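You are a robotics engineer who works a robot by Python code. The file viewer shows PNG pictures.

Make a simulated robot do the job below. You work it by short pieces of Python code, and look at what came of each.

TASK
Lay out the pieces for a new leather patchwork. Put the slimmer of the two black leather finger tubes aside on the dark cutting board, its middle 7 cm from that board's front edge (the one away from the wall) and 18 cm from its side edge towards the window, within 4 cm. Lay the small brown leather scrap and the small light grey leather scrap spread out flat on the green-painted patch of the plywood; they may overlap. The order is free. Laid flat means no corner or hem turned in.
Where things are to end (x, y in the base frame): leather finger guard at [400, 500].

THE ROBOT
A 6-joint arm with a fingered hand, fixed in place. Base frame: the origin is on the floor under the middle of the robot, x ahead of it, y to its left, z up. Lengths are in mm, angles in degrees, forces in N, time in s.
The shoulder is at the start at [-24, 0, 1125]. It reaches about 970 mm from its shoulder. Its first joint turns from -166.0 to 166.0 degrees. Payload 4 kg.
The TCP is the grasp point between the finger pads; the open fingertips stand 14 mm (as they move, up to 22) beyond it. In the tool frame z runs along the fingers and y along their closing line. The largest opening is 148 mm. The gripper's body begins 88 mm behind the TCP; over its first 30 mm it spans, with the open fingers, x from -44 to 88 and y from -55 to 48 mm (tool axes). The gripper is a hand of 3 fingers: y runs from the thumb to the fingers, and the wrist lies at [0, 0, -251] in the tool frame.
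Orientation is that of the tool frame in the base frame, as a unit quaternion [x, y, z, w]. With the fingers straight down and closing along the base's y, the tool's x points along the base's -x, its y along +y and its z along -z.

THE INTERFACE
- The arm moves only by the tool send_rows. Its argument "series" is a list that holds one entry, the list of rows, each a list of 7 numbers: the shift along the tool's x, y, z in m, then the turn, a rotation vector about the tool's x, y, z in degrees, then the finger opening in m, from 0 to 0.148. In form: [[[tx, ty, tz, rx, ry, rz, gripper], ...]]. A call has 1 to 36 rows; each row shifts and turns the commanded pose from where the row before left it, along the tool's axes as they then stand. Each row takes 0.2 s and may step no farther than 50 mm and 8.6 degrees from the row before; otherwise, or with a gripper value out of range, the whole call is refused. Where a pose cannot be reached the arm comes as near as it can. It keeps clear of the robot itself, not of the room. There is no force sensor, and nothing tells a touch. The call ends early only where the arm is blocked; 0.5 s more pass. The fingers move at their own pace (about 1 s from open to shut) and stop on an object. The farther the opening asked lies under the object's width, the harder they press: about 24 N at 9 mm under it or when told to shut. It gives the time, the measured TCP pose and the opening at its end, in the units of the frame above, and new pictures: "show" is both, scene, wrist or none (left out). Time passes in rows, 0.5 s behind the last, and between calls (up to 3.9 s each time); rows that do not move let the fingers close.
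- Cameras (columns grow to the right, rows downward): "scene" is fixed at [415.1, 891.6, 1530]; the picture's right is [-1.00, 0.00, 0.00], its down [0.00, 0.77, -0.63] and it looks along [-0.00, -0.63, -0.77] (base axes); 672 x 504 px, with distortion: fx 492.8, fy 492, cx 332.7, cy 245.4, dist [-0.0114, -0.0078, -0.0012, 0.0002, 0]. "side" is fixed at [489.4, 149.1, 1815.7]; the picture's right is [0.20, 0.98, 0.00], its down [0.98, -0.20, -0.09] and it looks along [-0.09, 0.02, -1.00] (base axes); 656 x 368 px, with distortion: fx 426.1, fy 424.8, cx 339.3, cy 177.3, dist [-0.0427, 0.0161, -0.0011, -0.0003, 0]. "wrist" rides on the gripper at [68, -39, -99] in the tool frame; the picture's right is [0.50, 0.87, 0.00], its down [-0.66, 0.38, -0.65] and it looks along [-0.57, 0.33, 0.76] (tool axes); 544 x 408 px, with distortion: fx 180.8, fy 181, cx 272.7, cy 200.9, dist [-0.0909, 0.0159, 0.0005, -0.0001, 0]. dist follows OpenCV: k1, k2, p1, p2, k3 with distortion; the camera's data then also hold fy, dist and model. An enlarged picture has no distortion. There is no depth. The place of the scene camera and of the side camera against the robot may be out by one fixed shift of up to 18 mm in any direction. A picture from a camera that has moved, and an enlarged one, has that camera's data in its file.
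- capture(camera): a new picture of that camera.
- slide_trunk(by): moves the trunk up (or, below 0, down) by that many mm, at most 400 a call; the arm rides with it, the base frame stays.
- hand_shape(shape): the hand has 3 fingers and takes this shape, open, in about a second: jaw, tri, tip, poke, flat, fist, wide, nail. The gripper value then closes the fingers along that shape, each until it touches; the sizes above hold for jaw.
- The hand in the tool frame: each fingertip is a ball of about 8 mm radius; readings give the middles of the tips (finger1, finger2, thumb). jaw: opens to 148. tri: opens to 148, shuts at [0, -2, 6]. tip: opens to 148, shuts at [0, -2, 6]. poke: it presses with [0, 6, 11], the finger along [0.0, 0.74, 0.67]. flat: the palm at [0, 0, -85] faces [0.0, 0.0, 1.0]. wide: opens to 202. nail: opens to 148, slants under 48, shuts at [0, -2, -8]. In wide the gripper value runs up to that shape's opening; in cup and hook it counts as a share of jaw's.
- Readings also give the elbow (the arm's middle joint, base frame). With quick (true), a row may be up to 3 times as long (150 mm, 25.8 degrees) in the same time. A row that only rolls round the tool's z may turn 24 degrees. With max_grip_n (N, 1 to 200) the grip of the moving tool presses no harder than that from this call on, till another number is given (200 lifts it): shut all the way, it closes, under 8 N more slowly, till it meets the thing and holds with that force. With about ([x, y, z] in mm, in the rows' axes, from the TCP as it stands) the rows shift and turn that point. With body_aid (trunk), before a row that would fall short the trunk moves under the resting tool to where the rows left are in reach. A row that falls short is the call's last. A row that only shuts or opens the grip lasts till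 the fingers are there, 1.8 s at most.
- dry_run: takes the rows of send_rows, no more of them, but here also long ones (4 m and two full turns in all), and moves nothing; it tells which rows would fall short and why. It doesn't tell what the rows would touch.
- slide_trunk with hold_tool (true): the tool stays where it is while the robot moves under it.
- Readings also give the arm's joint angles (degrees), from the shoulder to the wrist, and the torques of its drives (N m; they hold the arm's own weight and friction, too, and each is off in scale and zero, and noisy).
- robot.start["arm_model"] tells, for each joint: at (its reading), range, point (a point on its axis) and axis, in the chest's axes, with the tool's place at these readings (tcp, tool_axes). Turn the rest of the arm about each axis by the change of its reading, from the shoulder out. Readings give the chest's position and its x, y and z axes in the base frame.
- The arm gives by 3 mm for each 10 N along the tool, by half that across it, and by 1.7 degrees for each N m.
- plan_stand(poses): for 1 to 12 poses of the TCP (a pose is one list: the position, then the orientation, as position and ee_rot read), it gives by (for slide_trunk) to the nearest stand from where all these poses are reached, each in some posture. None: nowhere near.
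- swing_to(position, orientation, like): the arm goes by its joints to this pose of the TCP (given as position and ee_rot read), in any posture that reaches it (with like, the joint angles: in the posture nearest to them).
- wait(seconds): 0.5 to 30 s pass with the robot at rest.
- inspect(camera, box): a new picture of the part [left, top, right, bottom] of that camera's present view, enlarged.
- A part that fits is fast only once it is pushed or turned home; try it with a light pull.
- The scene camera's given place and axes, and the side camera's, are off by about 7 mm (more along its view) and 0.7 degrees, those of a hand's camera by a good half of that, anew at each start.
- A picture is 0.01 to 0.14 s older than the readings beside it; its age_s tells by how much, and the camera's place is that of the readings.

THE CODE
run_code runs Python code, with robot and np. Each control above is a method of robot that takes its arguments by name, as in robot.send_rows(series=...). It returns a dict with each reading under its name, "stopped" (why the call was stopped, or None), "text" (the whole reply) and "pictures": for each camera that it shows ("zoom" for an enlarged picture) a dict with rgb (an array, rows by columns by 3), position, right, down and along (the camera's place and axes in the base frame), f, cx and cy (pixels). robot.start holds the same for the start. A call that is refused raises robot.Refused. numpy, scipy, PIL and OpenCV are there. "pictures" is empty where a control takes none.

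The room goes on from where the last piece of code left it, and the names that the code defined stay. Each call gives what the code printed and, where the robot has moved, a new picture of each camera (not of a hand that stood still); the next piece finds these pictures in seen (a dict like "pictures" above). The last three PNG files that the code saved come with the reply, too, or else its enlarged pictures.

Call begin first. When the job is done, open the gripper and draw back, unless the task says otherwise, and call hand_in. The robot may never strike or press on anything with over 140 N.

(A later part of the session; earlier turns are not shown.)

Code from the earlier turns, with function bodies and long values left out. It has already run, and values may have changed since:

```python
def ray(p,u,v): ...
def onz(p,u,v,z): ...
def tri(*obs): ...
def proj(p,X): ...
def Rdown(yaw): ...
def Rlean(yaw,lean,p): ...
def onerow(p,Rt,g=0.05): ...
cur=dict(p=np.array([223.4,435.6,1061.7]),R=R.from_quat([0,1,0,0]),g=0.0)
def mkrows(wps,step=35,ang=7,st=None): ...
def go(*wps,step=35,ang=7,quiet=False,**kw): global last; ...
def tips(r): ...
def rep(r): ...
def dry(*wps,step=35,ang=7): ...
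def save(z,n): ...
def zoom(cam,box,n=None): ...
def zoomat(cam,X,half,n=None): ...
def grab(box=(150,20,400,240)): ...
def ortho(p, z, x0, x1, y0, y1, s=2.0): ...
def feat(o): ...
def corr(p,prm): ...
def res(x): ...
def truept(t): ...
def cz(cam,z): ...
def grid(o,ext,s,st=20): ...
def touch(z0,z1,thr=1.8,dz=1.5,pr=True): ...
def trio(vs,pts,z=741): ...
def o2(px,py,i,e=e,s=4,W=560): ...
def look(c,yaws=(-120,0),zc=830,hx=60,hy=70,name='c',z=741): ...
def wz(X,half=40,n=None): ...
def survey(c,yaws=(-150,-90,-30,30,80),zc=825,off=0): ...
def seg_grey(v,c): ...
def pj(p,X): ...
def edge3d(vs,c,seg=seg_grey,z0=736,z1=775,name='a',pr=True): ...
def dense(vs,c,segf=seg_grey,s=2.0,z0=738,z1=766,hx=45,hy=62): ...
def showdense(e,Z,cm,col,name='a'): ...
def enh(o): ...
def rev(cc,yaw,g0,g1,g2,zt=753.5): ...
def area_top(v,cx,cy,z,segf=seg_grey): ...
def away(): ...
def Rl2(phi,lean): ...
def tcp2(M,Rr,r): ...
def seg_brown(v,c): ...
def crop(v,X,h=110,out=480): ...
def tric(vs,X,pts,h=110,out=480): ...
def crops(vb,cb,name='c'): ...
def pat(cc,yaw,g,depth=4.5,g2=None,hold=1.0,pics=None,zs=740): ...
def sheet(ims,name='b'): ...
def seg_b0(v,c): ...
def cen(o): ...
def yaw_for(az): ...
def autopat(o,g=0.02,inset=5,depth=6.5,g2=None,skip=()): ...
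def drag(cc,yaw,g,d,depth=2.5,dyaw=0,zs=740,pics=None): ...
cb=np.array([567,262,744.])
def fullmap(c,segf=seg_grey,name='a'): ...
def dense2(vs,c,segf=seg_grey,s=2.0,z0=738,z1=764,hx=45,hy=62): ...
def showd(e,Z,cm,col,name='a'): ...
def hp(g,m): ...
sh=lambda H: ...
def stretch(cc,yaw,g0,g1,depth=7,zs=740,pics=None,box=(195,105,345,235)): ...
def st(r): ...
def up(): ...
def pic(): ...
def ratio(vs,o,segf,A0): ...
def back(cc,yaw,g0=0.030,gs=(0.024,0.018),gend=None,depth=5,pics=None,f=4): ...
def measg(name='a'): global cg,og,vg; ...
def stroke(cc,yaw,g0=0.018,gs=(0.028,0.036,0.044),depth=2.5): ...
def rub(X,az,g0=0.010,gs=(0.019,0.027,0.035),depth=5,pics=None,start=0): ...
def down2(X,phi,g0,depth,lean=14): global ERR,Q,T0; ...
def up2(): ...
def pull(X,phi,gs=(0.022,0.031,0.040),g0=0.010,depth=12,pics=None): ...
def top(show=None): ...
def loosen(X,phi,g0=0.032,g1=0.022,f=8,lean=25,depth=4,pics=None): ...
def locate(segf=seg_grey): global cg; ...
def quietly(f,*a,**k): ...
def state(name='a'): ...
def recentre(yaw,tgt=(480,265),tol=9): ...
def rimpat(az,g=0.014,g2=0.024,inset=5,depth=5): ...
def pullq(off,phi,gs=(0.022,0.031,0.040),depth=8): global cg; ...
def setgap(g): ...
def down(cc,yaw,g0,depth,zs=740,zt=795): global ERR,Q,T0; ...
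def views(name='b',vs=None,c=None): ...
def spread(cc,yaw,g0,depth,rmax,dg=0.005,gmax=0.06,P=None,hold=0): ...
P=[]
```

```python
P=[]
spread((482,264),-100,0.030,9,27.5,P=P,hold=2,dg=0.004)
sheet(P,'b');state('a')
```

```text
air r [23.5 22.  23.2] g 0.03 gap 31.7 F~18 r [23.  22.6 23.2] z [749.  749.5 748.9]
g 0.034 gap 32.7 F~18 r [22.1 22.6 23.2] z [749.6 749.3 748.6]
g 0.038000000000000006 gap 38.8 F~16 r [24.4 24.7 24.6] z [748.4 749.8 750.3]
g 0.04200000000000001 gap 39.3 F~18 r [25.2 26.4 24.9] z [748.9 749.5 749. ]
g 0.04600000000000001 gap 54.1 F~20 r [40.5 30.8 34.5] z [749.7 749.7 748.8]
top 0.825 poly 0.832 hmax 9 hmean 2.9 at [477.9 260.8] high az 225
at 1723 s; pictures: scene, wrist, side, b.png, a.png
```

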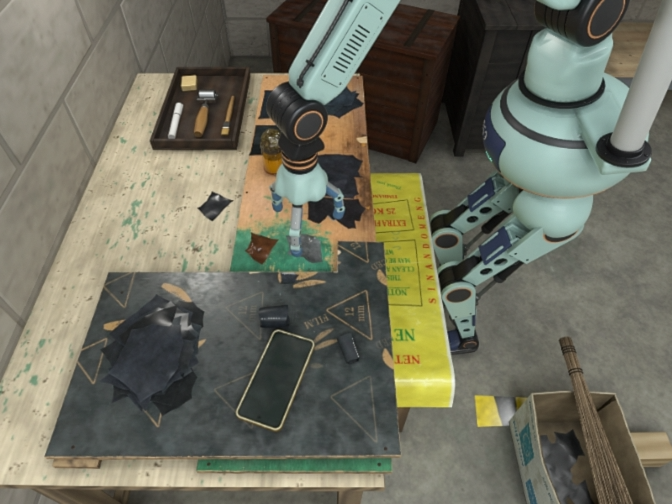

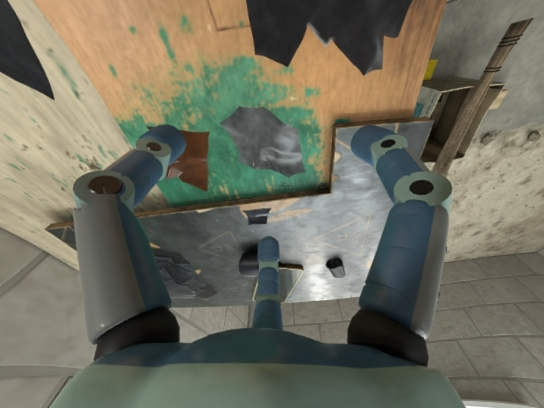

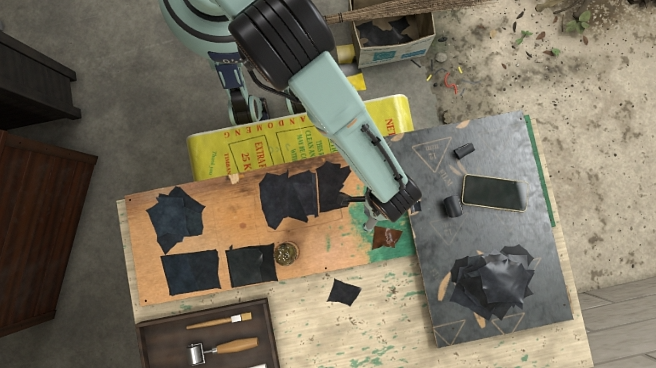

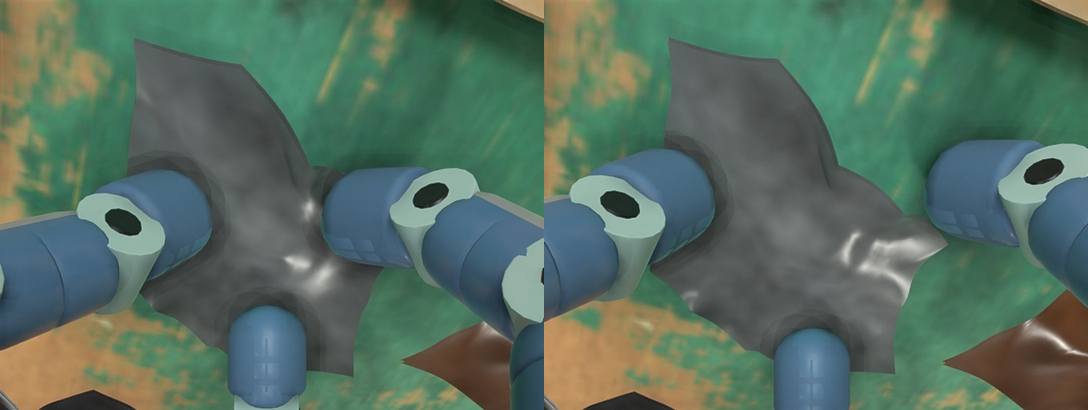

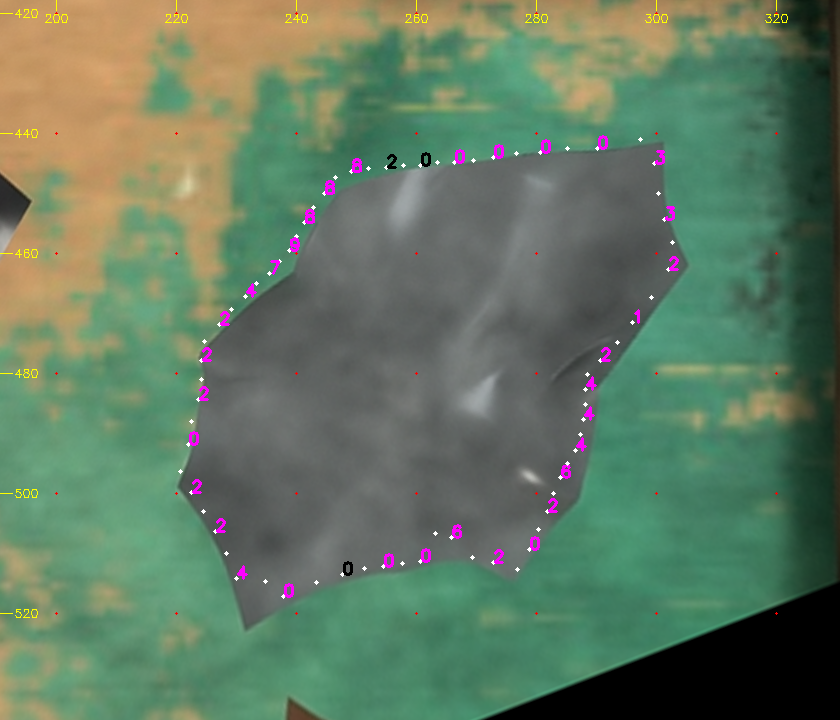

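```python
P=[]
spread((478,260),-46,0.020,14,26,P=P,hold=2,dg=0.005)
sheet(P,'b');state('a')
```

```text
air r [17.6 18.6 17.9] g 0.02 gap 24.8 F~32 r [18.2 18.2 17.4] z [749.8 750.4 749.6]
g 0.025 gap 27.1 F~29 r [18.5 18.1 18.9] z [750.5 751.1 749.3]
g 0.030000000000000002 gap 29.8 F~28 r [18.5 18.1 19.6] z [749.8 750.4 749.2]
g 0.035 gap 34.0 F~26 r [19.  18.9 20. ] z [750.4 750.1 750.7]
g 0.04 gap 38.3 F~28 r [22.2 23.7 24. ] z [748.5 748.3 749.3]
g 0.045 gap 46.0 F~29 r [26.9 29.1 28.7] z [748.8 748.5 749. ]
top 0.824 poly 0.837 hmax 10 hmean 2.8 at [478.4 259.1] high az 130
at 1752 s; pictures: scene, wrist, side, b.png, a.png
```

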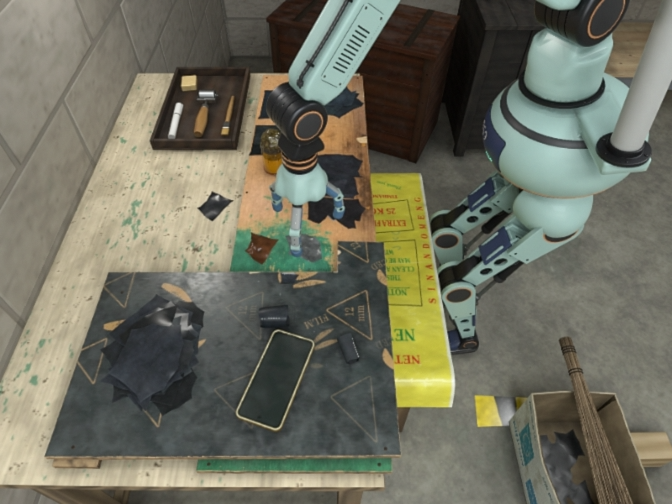

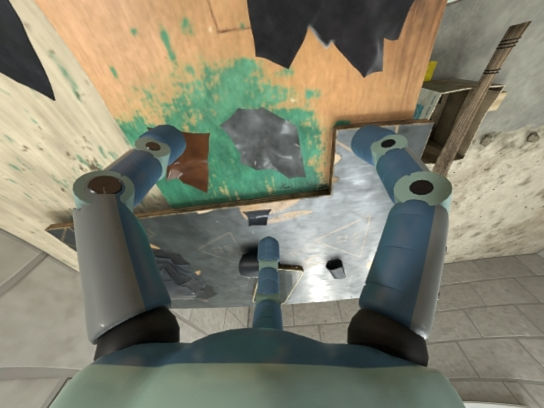

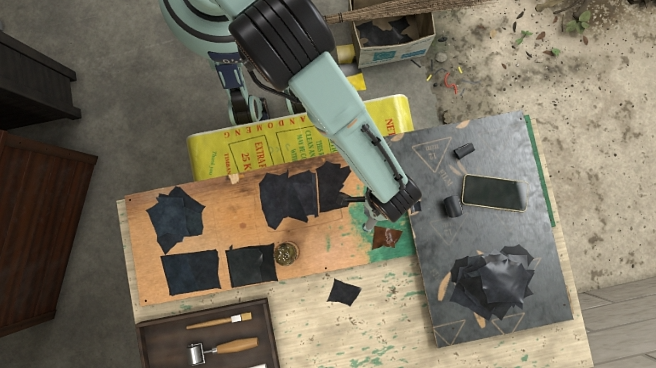

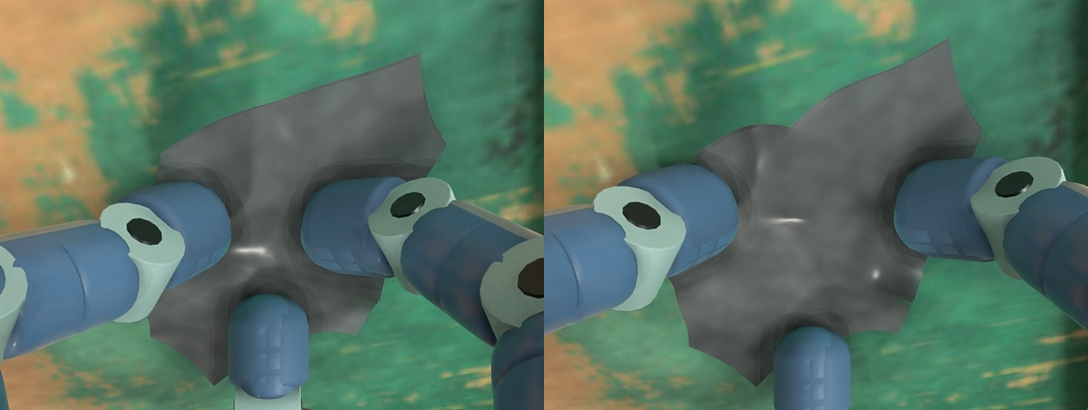

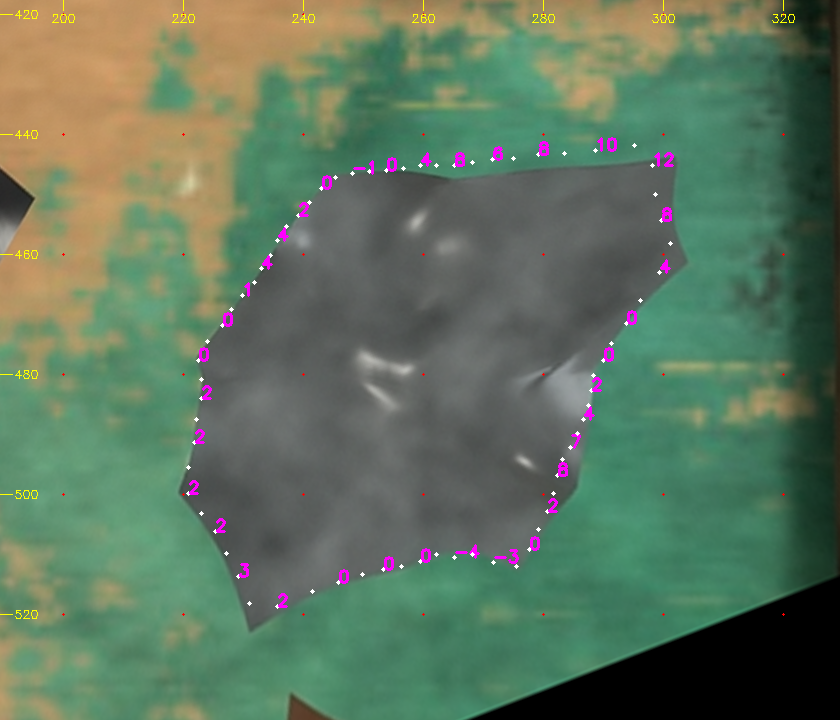

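```python
P=[]
spread((477,263),0,0.024,12,27,P=P,hold=2,dg=0.005)
sheet(P,'b');state('a')
```

```text
air r [17.8 17.9 19.3] g 0.024 gap 26.1 F~23 r [19.8 19.9 19.4] z [750.3 750.7 750.1]
g 0.029 gap 28.3 F~24 r [19.8 19.9 19.4] z [749.9 750.3 749.8]
g 0.034 gap 35.8 F~21 r [20.6 20.5 20.8] z [749.9 749.3 750.3]
g 0.039 gap 37.4 F~21 r [21.9 21.7 23. ] z [748.9 749.8 750.5]
g 0.044 gap 42.6 F~23 r [26.7 29.3 27.2] z [750.2 751.1 750.1]
top 0.831 poly 0.830 hmax 8 hmean 3.5 at [480.  259.7] high az 66
at 1779 s; pictures: scene, wrist, side, b.png, a.png
```

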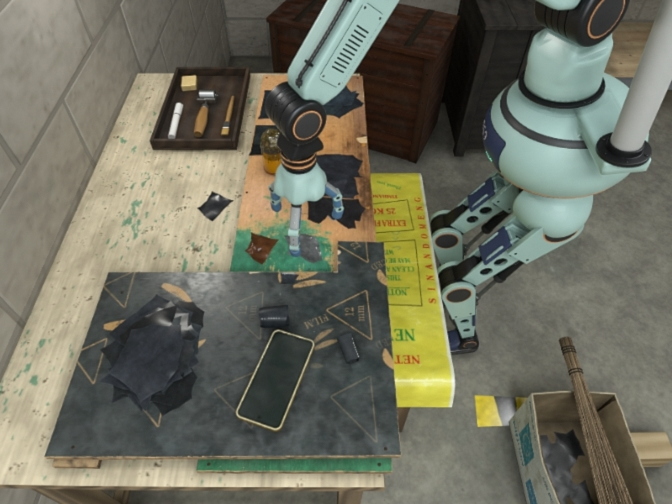

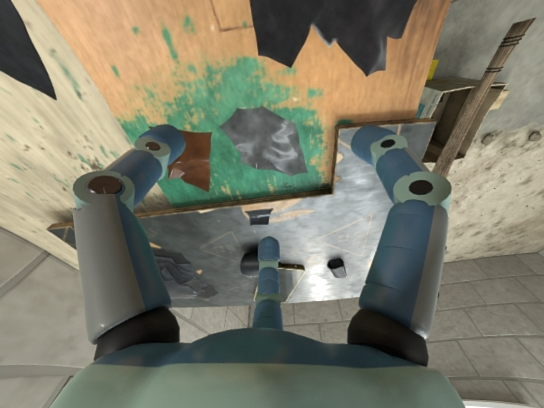

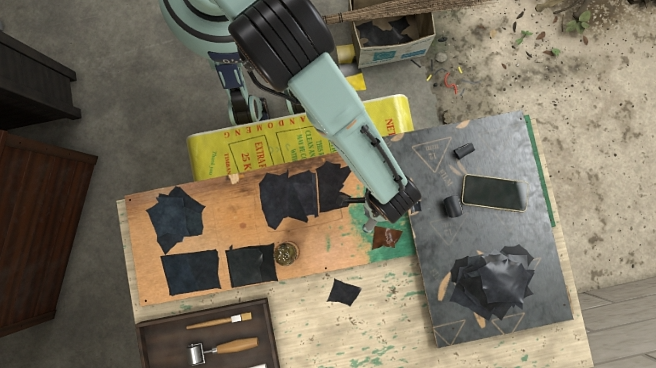

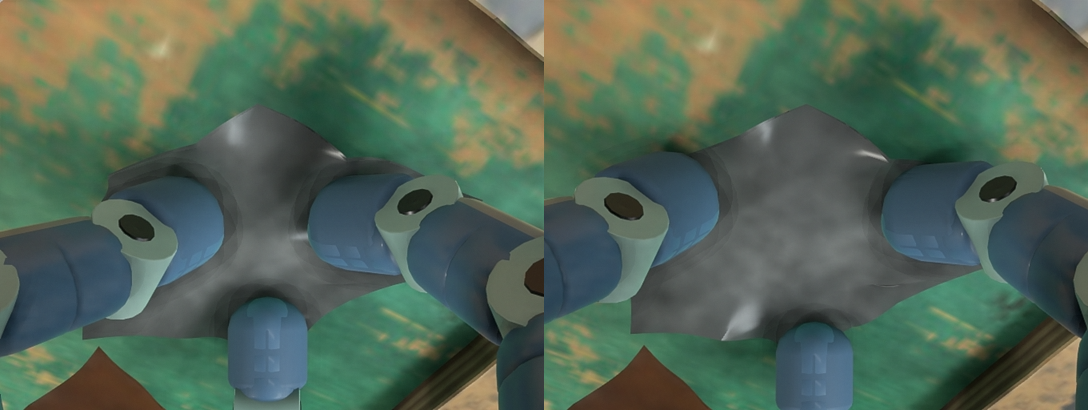

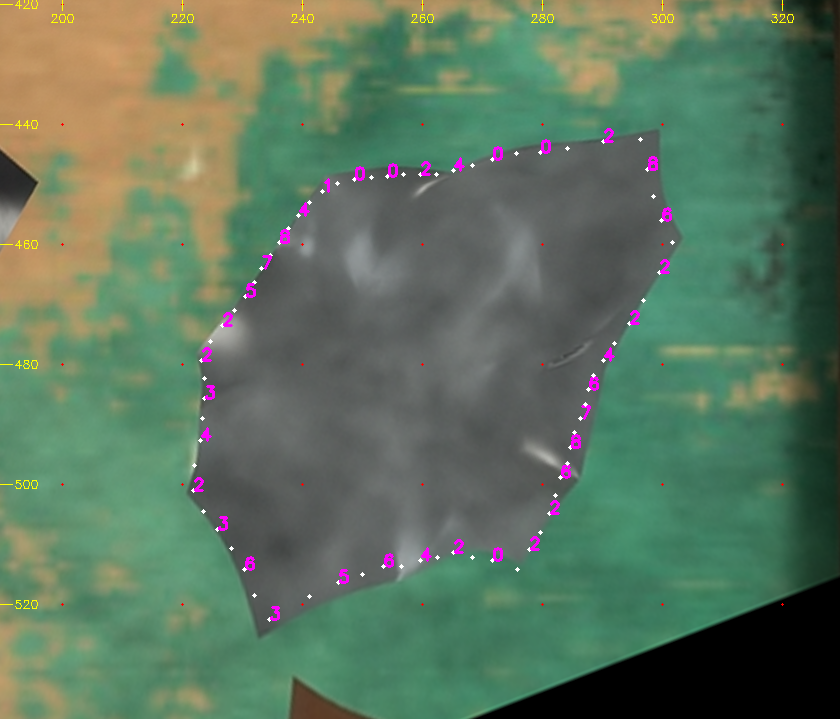

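```python
views('b')
for phi in (140,-40):
    Rr=Rl2(phi,14);r0=22;p=tcp2(np.array([479,260,749.]),Rr,r0)
    print(phi,p,[ (p+Rr.apply(t)).round(1) for t in ([r0*.866,r0*.5,6],[-r0*.866,r0*.5,6],[0,-r0,6])])
```

```text
140 [471.8 266.  757. ] [array([466.7, 245.5, 748.5]), array([454.4, 280.7, 756.5]), array([491.2, 274.7, 748.5])]
-40 [486.2 254.  757. ] [array([491.3, 274.5, 748.5]), array([503.6, 239.3, 756.5]), array([466.8, 245.3, 748.5])]
at 1779 s; pictures: b.png
```

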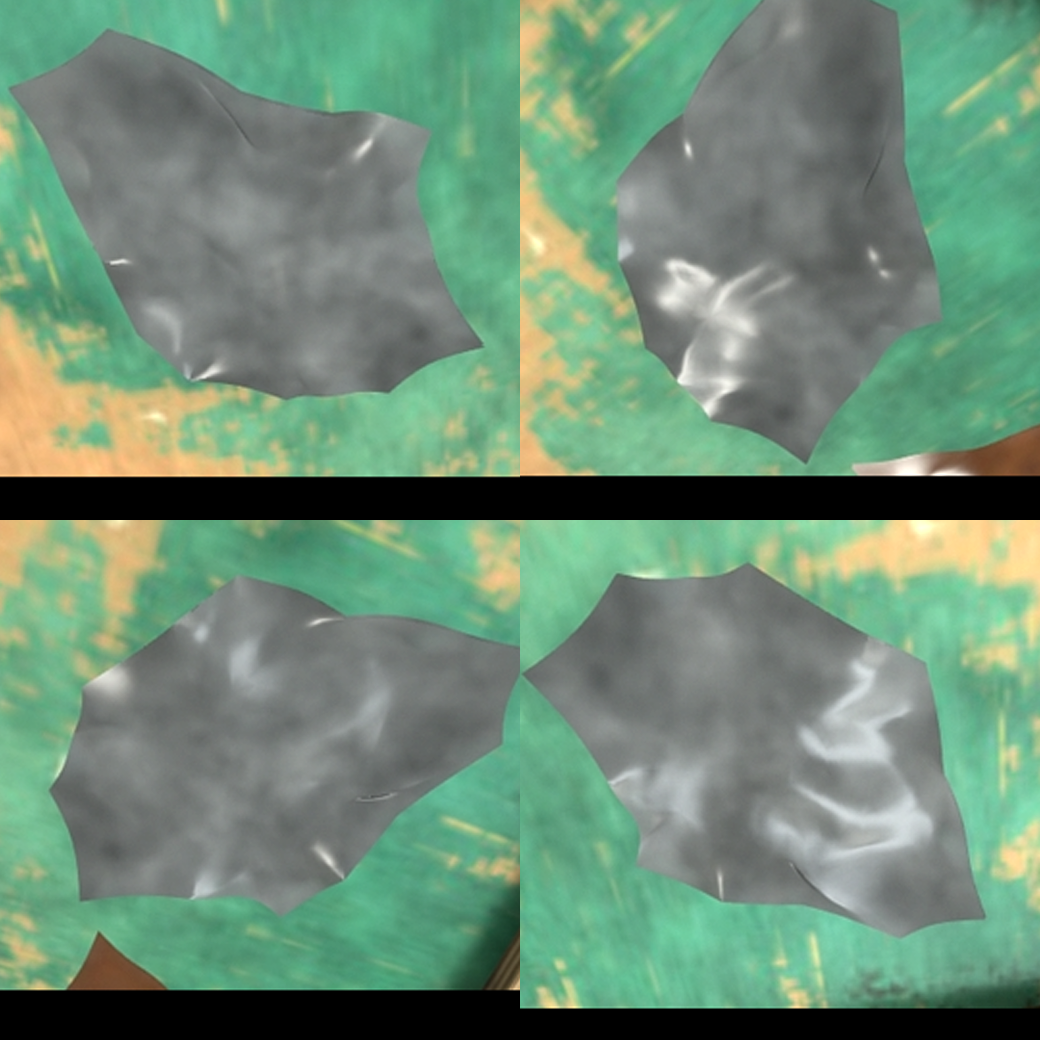

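```python
def spread2(X,phi,g0,depth,sepmax,dg=0.005,P=None,lean=14,gmax=0.07):
    global Q,T0,ERR
    Rr=Rl2(phi,lean);r0=7.8+510*g0;M=np.array([X[0],X[1],749.])
    go(dict(p=(cur['p'][0],cur['p'][1],max(cur['p'][2],800))),quiet=True)
    go(dict(p=tcp2(M+[0,0,45],Rr,r0),R=Rr,g=g0),ang=8,quiet=True,max_grip_n=200);print('air',setgap(g0))
    r=go(dict(p=tcp2(M+[0,0,25],Rr,r0)),step=8,quiet=True,max_grip_n=1);ERR=np.array(r['position'])-cur['p'];T0=r['joint torques'][1];Q=M[:2]
    r=go(dict(p=tcp2(M,Rr,r0)-ERR,step=4),dict(p=tcp2(M-[0,0,depth],Rr,r0)-ERR,step=1.5),quiet=True);st(r)
    if P is not None: P.append(pic())
    g=g0
    while g<gmax:
        g+=dg;r=go(dict(g=g),quiet=True);t=tips(r);sep=np.linalg.norm(t[0]-t[2]);print('sep %.1f'%sep,end=' ');st(r)
        if sep>=sepmax: break
    robot.wait(seconds=1)
    if P is not None: P.append(pic())
    up2()
P=[]
spread2((481,260),-42,0.026,11,47,P=P)
sheet(P,'b');state('a')
```

```text
air [21.1 21.4 20.7]
g 0.026 gap 26.0 F~20 r [19.9 21.4 20.2] z [748.  754.6 749.6]
sep 37.4 g 0.031 gap 30.9 F~22 r [21.  23.3 21.4] z [750.7 758.  749.5]
sep 38.7 g 0.036 gap 34.7 F~23 r [22.2 25.2 23.3] z [750.8 758.3 750.4]
sep 40.0 g 0.040999999999999995 gap 40.4 F~24 r [22.9 27.6 24.8] z [751.6 759.1 751.4]
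sep 46.6 g 0.04599999999999999 gap 46.4 F~25 r [27.5 29.7 27.6] z [749.7 759.3 750.9]
sep 81.4 g 0.05099999999999999 gap 64.3 F~27 r [51.3 32.6 39. ] z [750.2 761.5 749.9]
top 0.822 poly 0.828 hmax 12 hmean 3.2 at [468.5 259.1] high az 141
at 1808 s; pictures: scene, wrist, side, b.png, a.png
```

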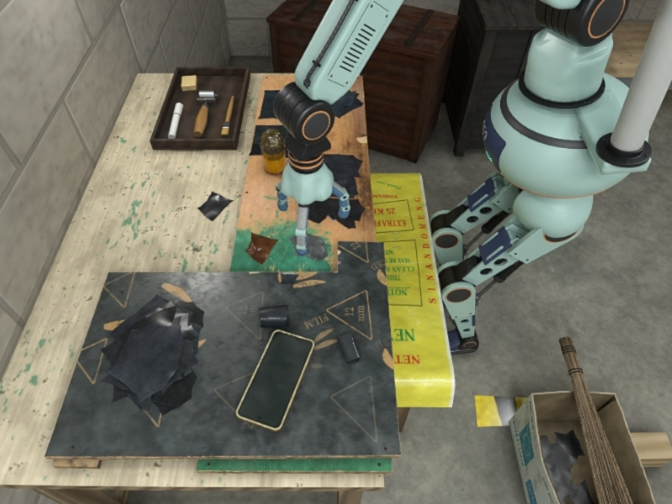

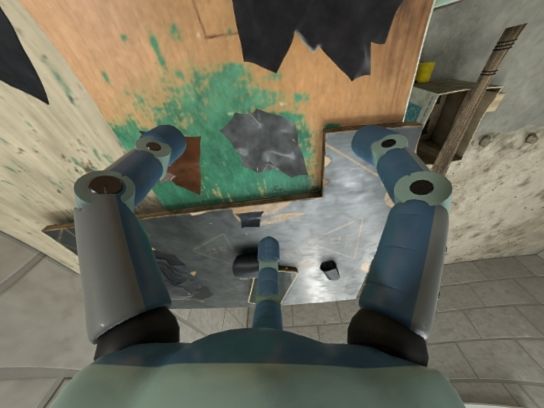

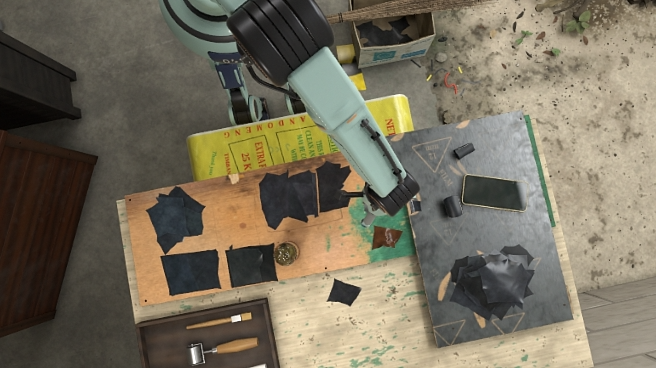

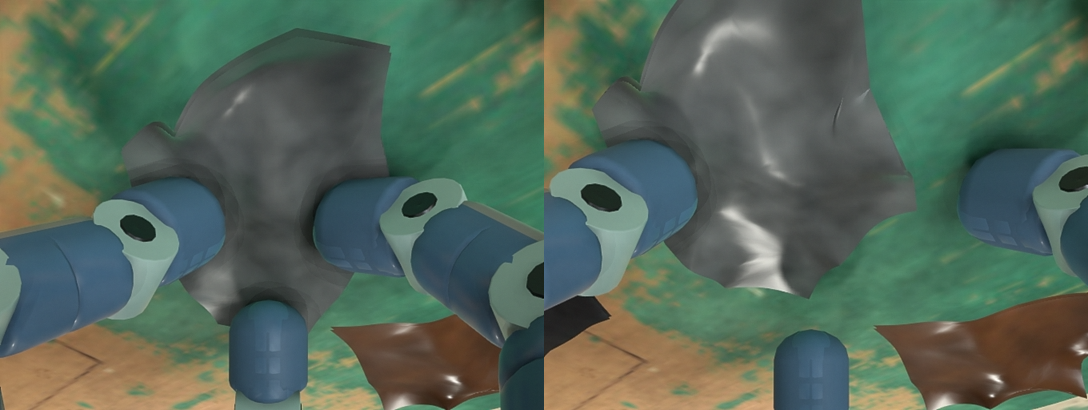

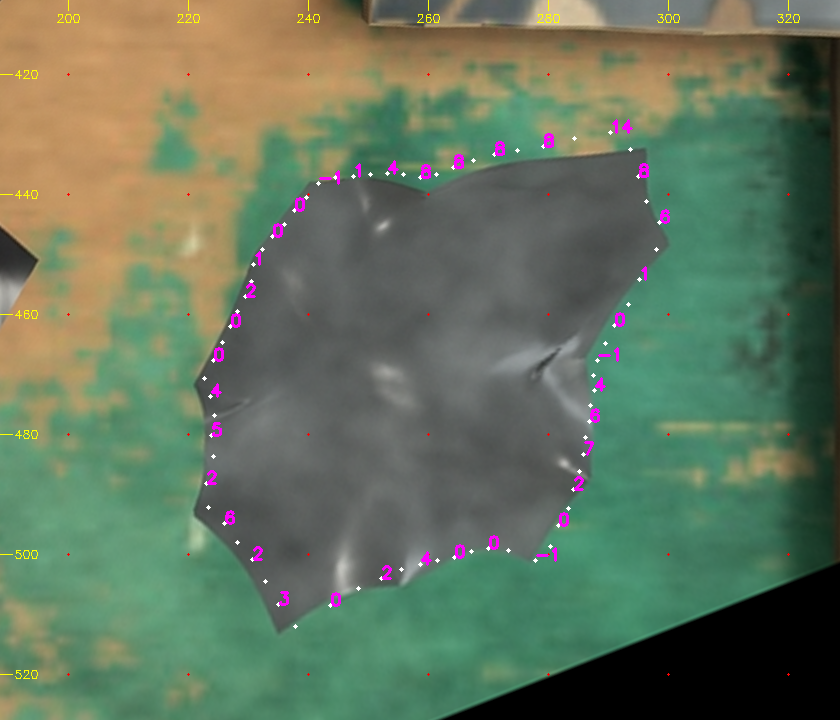

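```python
P=[]
spread((468,261),-12,0.024,12,26.5,P=P,hold=2,dg=0.005)
sheet(P,'b');state('a')
```

```text
air r [19.4 19.5 19.6] g 0.024 gap 24.2 F~27 r [20.2 19.5 19.6] z [749.6 749.4 749.6]
g 0.029 gap 30.3 F~25 r [19.9 21.  20.2] z [749.5 749.3 749.1]
g 0.034 gap 35.3 F~23 r [21.8 21.6 21.5] z [749.8 749.3 750.1]
g 0.039 gap 37.5 F~23 r [22.5 22.7 23.6] z [748.8 749.  749.5]
g 0.044 gap 46.7 F~25 r [26.9 27.9 29.7] z [749.  748.9 748.3]
top 0.830 poly 0.822 hmax 10 hmean 4.2 at [469.3 258.6] high az 66
at 1836 s; pictures: scene, wrist, side, b.png, a.png
```

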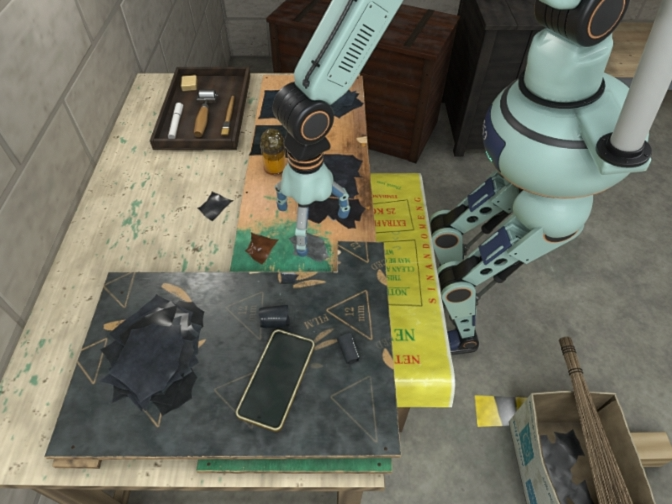

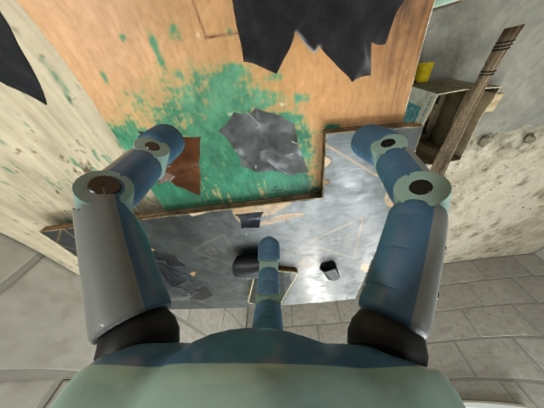

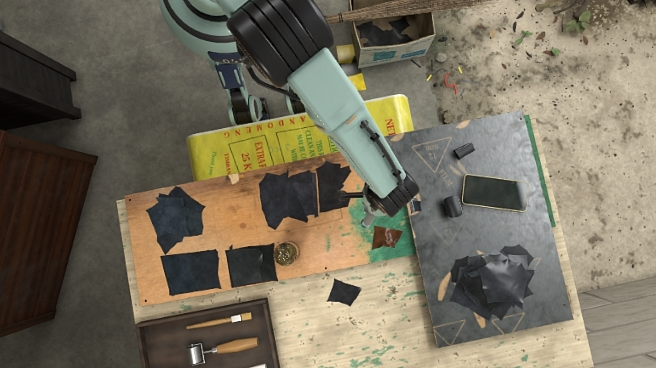

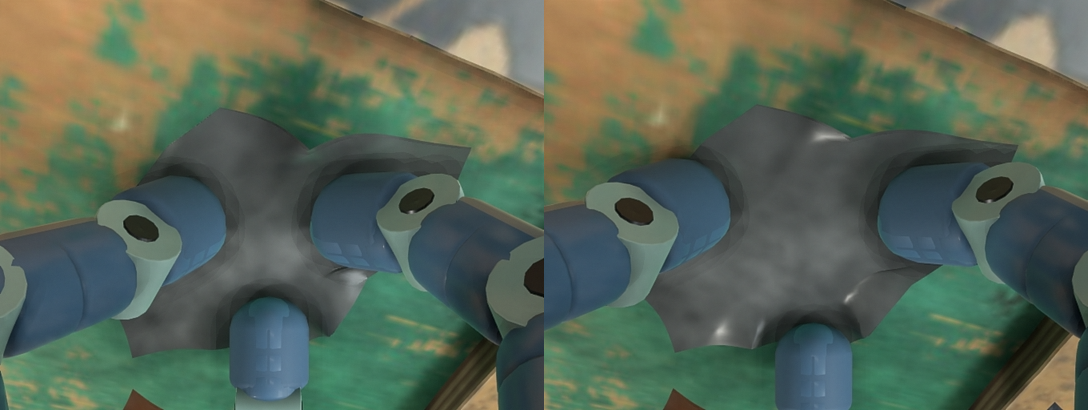

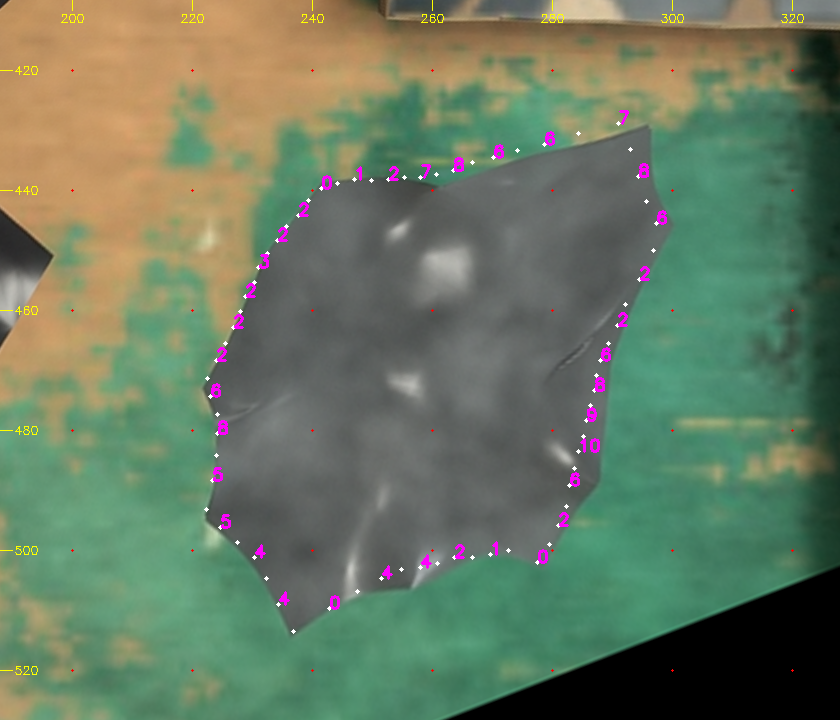

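```python
P=[]
down((470,259),-85,0.026,3);P.append(pic())
r=go(dict(p=cur['p']+[12,11,0]),step=4,quiet=True);st(r);P.append(pic())
up();sheet(P,'b');state('a')
```

```text
air r [21.5 21.  21. ] g 0.026 gap 25.2 F~5 r [21.5 21.  21. ] z [749.3 748.6 748.6]
g 0.026 gap 27.4 F~3 r [19.3 21.  21. ] z [751.7 749.9 750.1]
top 0.823 poly 0.827 hmax 8 hmean 3.2 at [482.3 270.4] high az 171
at 1860 s; pictures: scene, wrist, side, b.png, a.png
```

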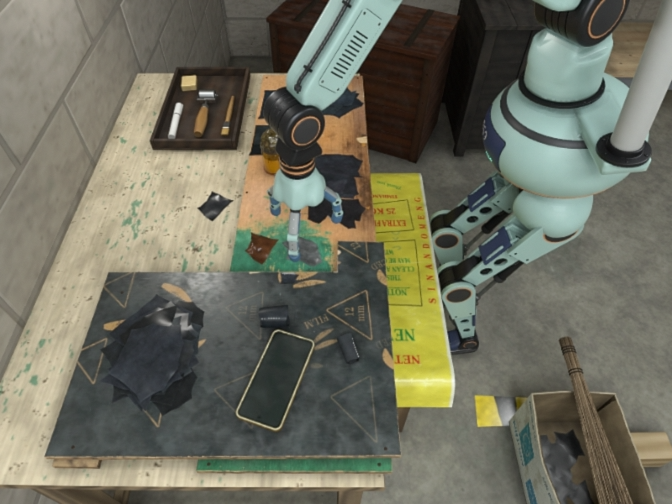

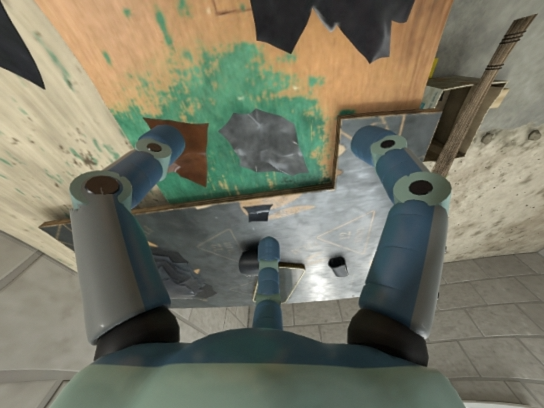

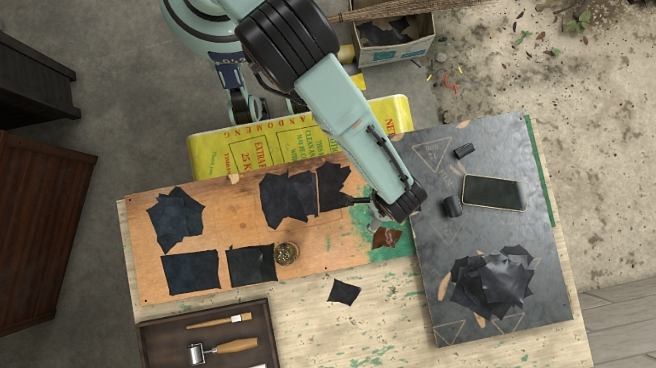

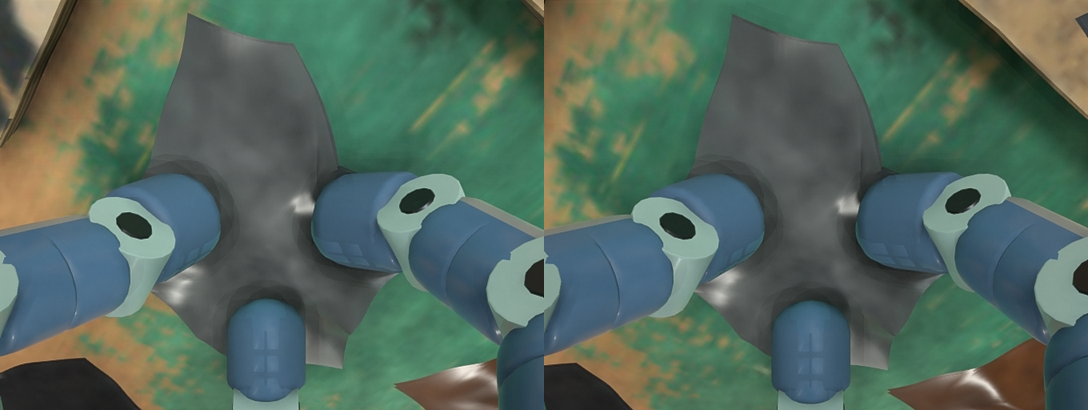

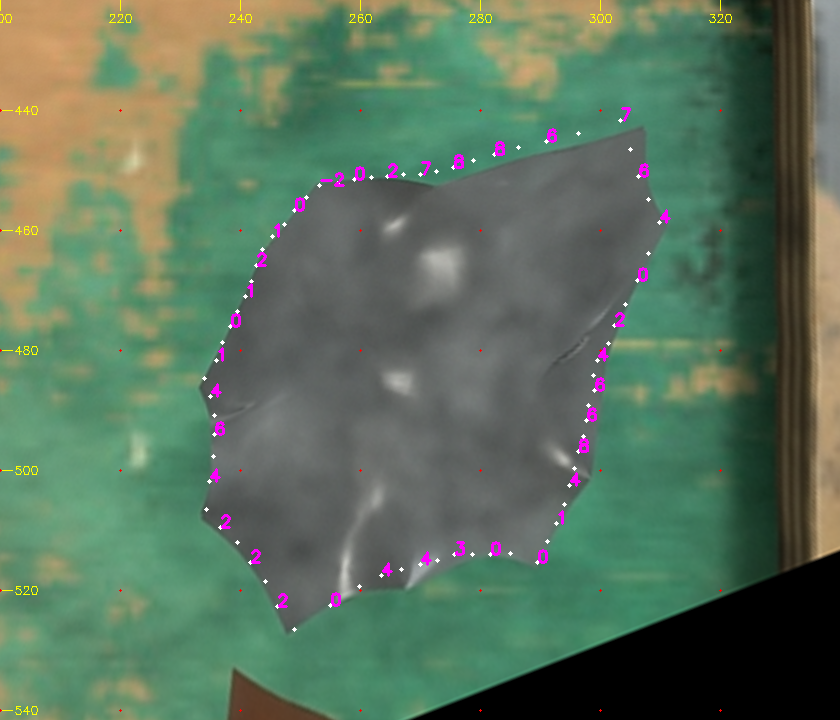

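```python
P=[]
spread((484,269),-93,0.022,11,25,P=P,hold=2,dg=0.005)
sheet(P,'b');state('a')
```

```text
air r [19.6 17.9 19.3] g 0.022 gap 23.9 F~24 r [19.6 18.2 19.3] z [750.3 751.  749.7]
g 0.027 gap 26.3 F~23 r [19.1 18.2 18.8] z [749.9 750.5 749.7]
g 0.032 gap 32.0 F~22 r [20.5 20.8 20. ] z [748.2 749.1 749. ]
g 0.037 gap 37.1 F~22 r [21.9 23.3 23.4] z [748.6 748.9 748.6]
g 0.041999999999999996 gap 42.3 F~24 r [29.1 27.6 28.5] z [749.  749.3 749.4]
top 0.822 poly 0.808 hmax 18 hmean 7.5 at [486.4 263.4] high az 44
at 1890 s; pictures: scene, wrist, side, b.png, a.png
```

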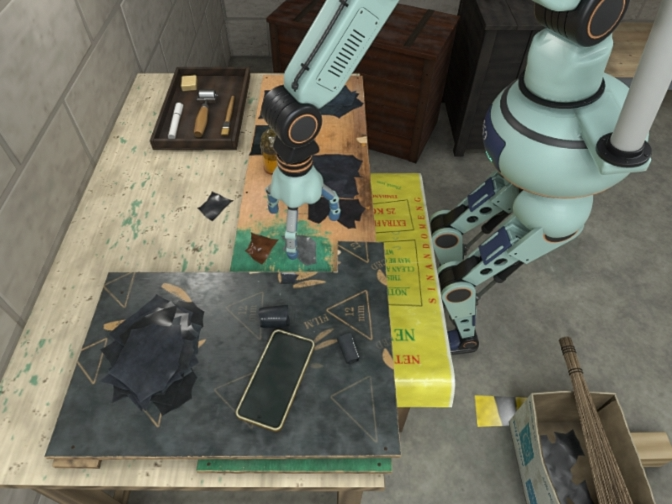

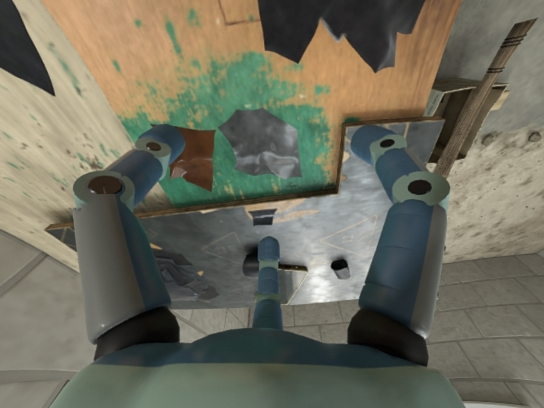

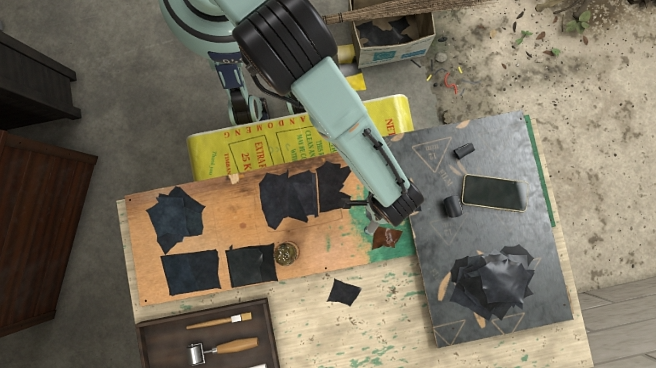

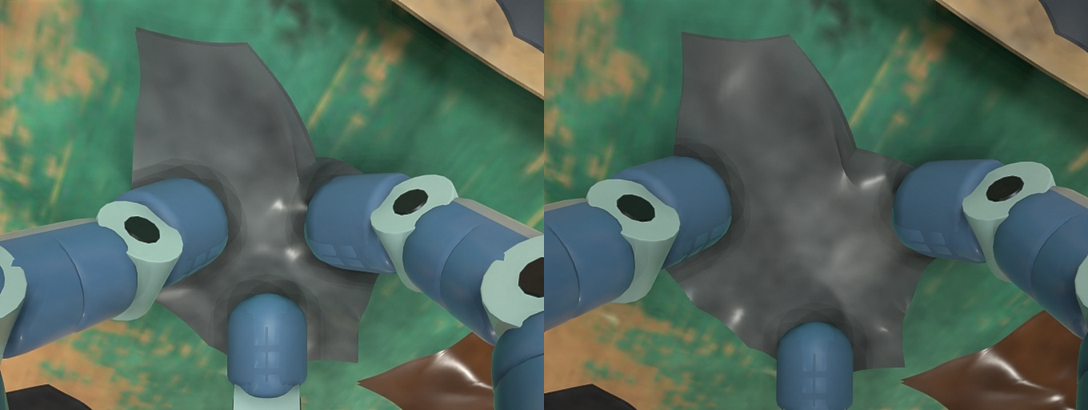

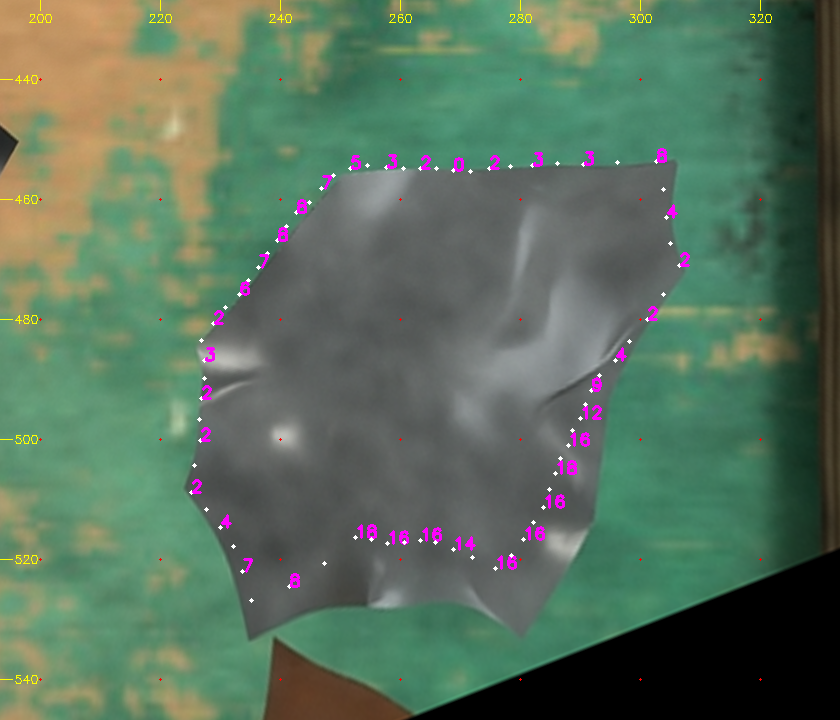

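```python
P=[]
spread((487,266),-15,0.024,9,25,P=P,hold=2,dg=0.005)
sheet(P,'b');state('a')
```

```text
air r [19.3 19.1 19.4] g 0.024 gap 25.7 F~17 r [19.3 20.2 19.4] z [750.7 750.4 750. ]
g 0.029 gap 28.4 F~18 r [20.8 20.2 21.4] z [750.4 750.2 749.9]
g 0.034 gap 33.7 F~16 r [20.4 19.6 21.8] z [751.7 751.7 750.7]
g 0.039 gap 41.0 F~18 r [27.3 27.7 26.5] z [749.9 749.3 749.5]
top 0.835 poly 0.843 hmax 8 hmean 2.9 at [488.1 259.9] high az 334
at 1915 s; pictures: scene, wrist, side, b.png, a.png
```

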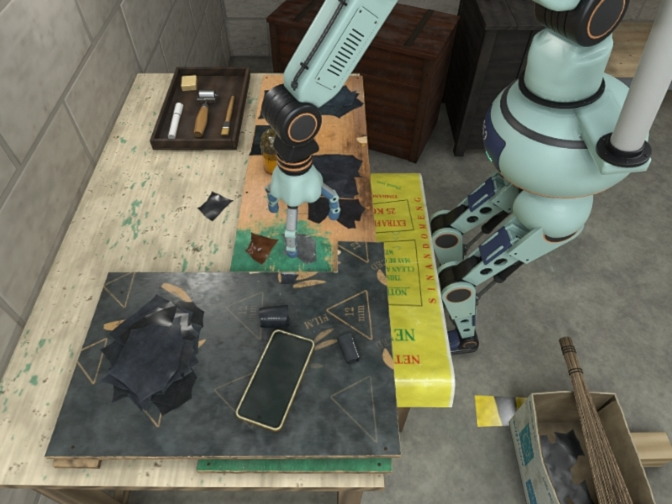

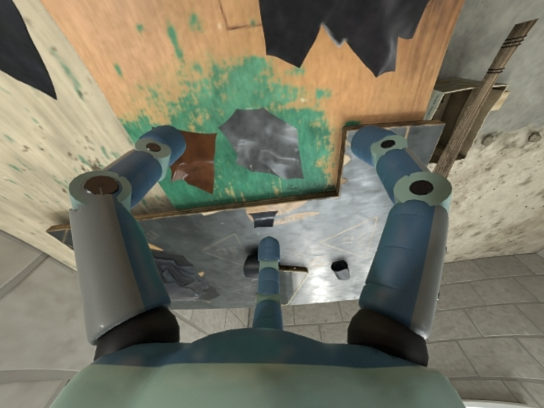

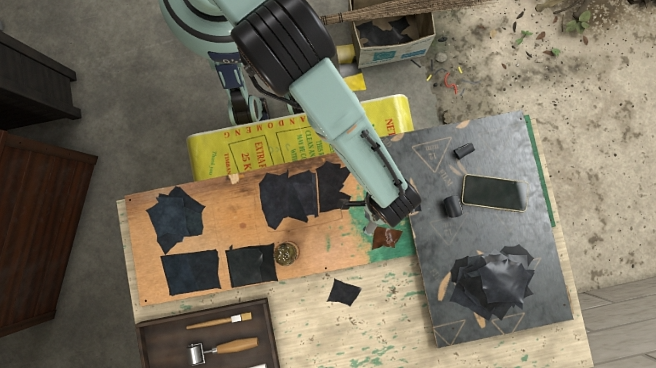

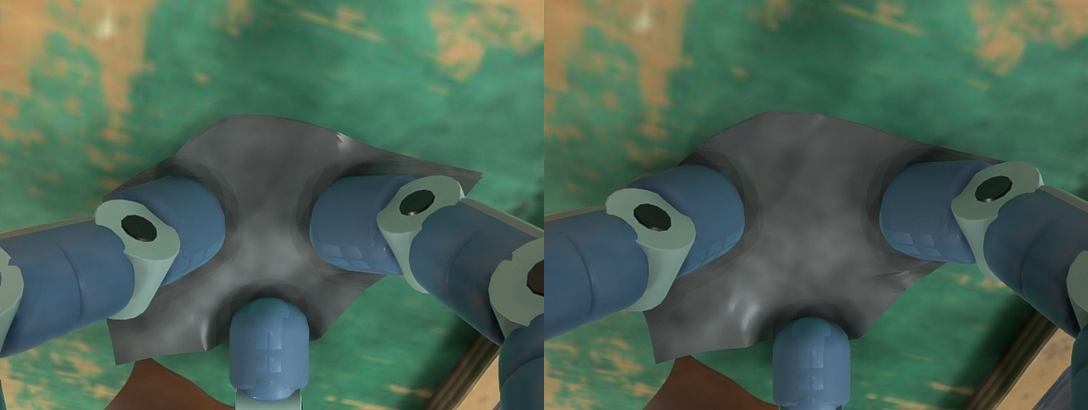

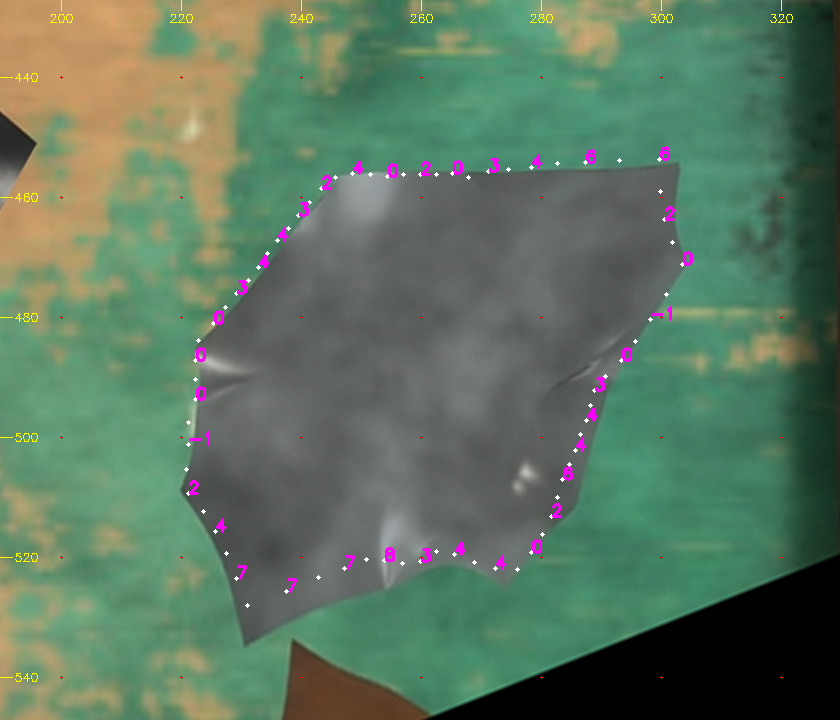

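```python
vb=survey(cb,yaws=(-130,-70,-10,50));ob_=edge3d(vb,cb,seg=seg_brown,name='a');views('b',vb,cb)
print(cen(ob_))
```

```text
area 3128.716853154823 max h 12.0 mean h 3.7847222222221717
[568.5 261.2 744. ]
at 1925 s; pictures: scene, wrist, side, a.png, b.png
```

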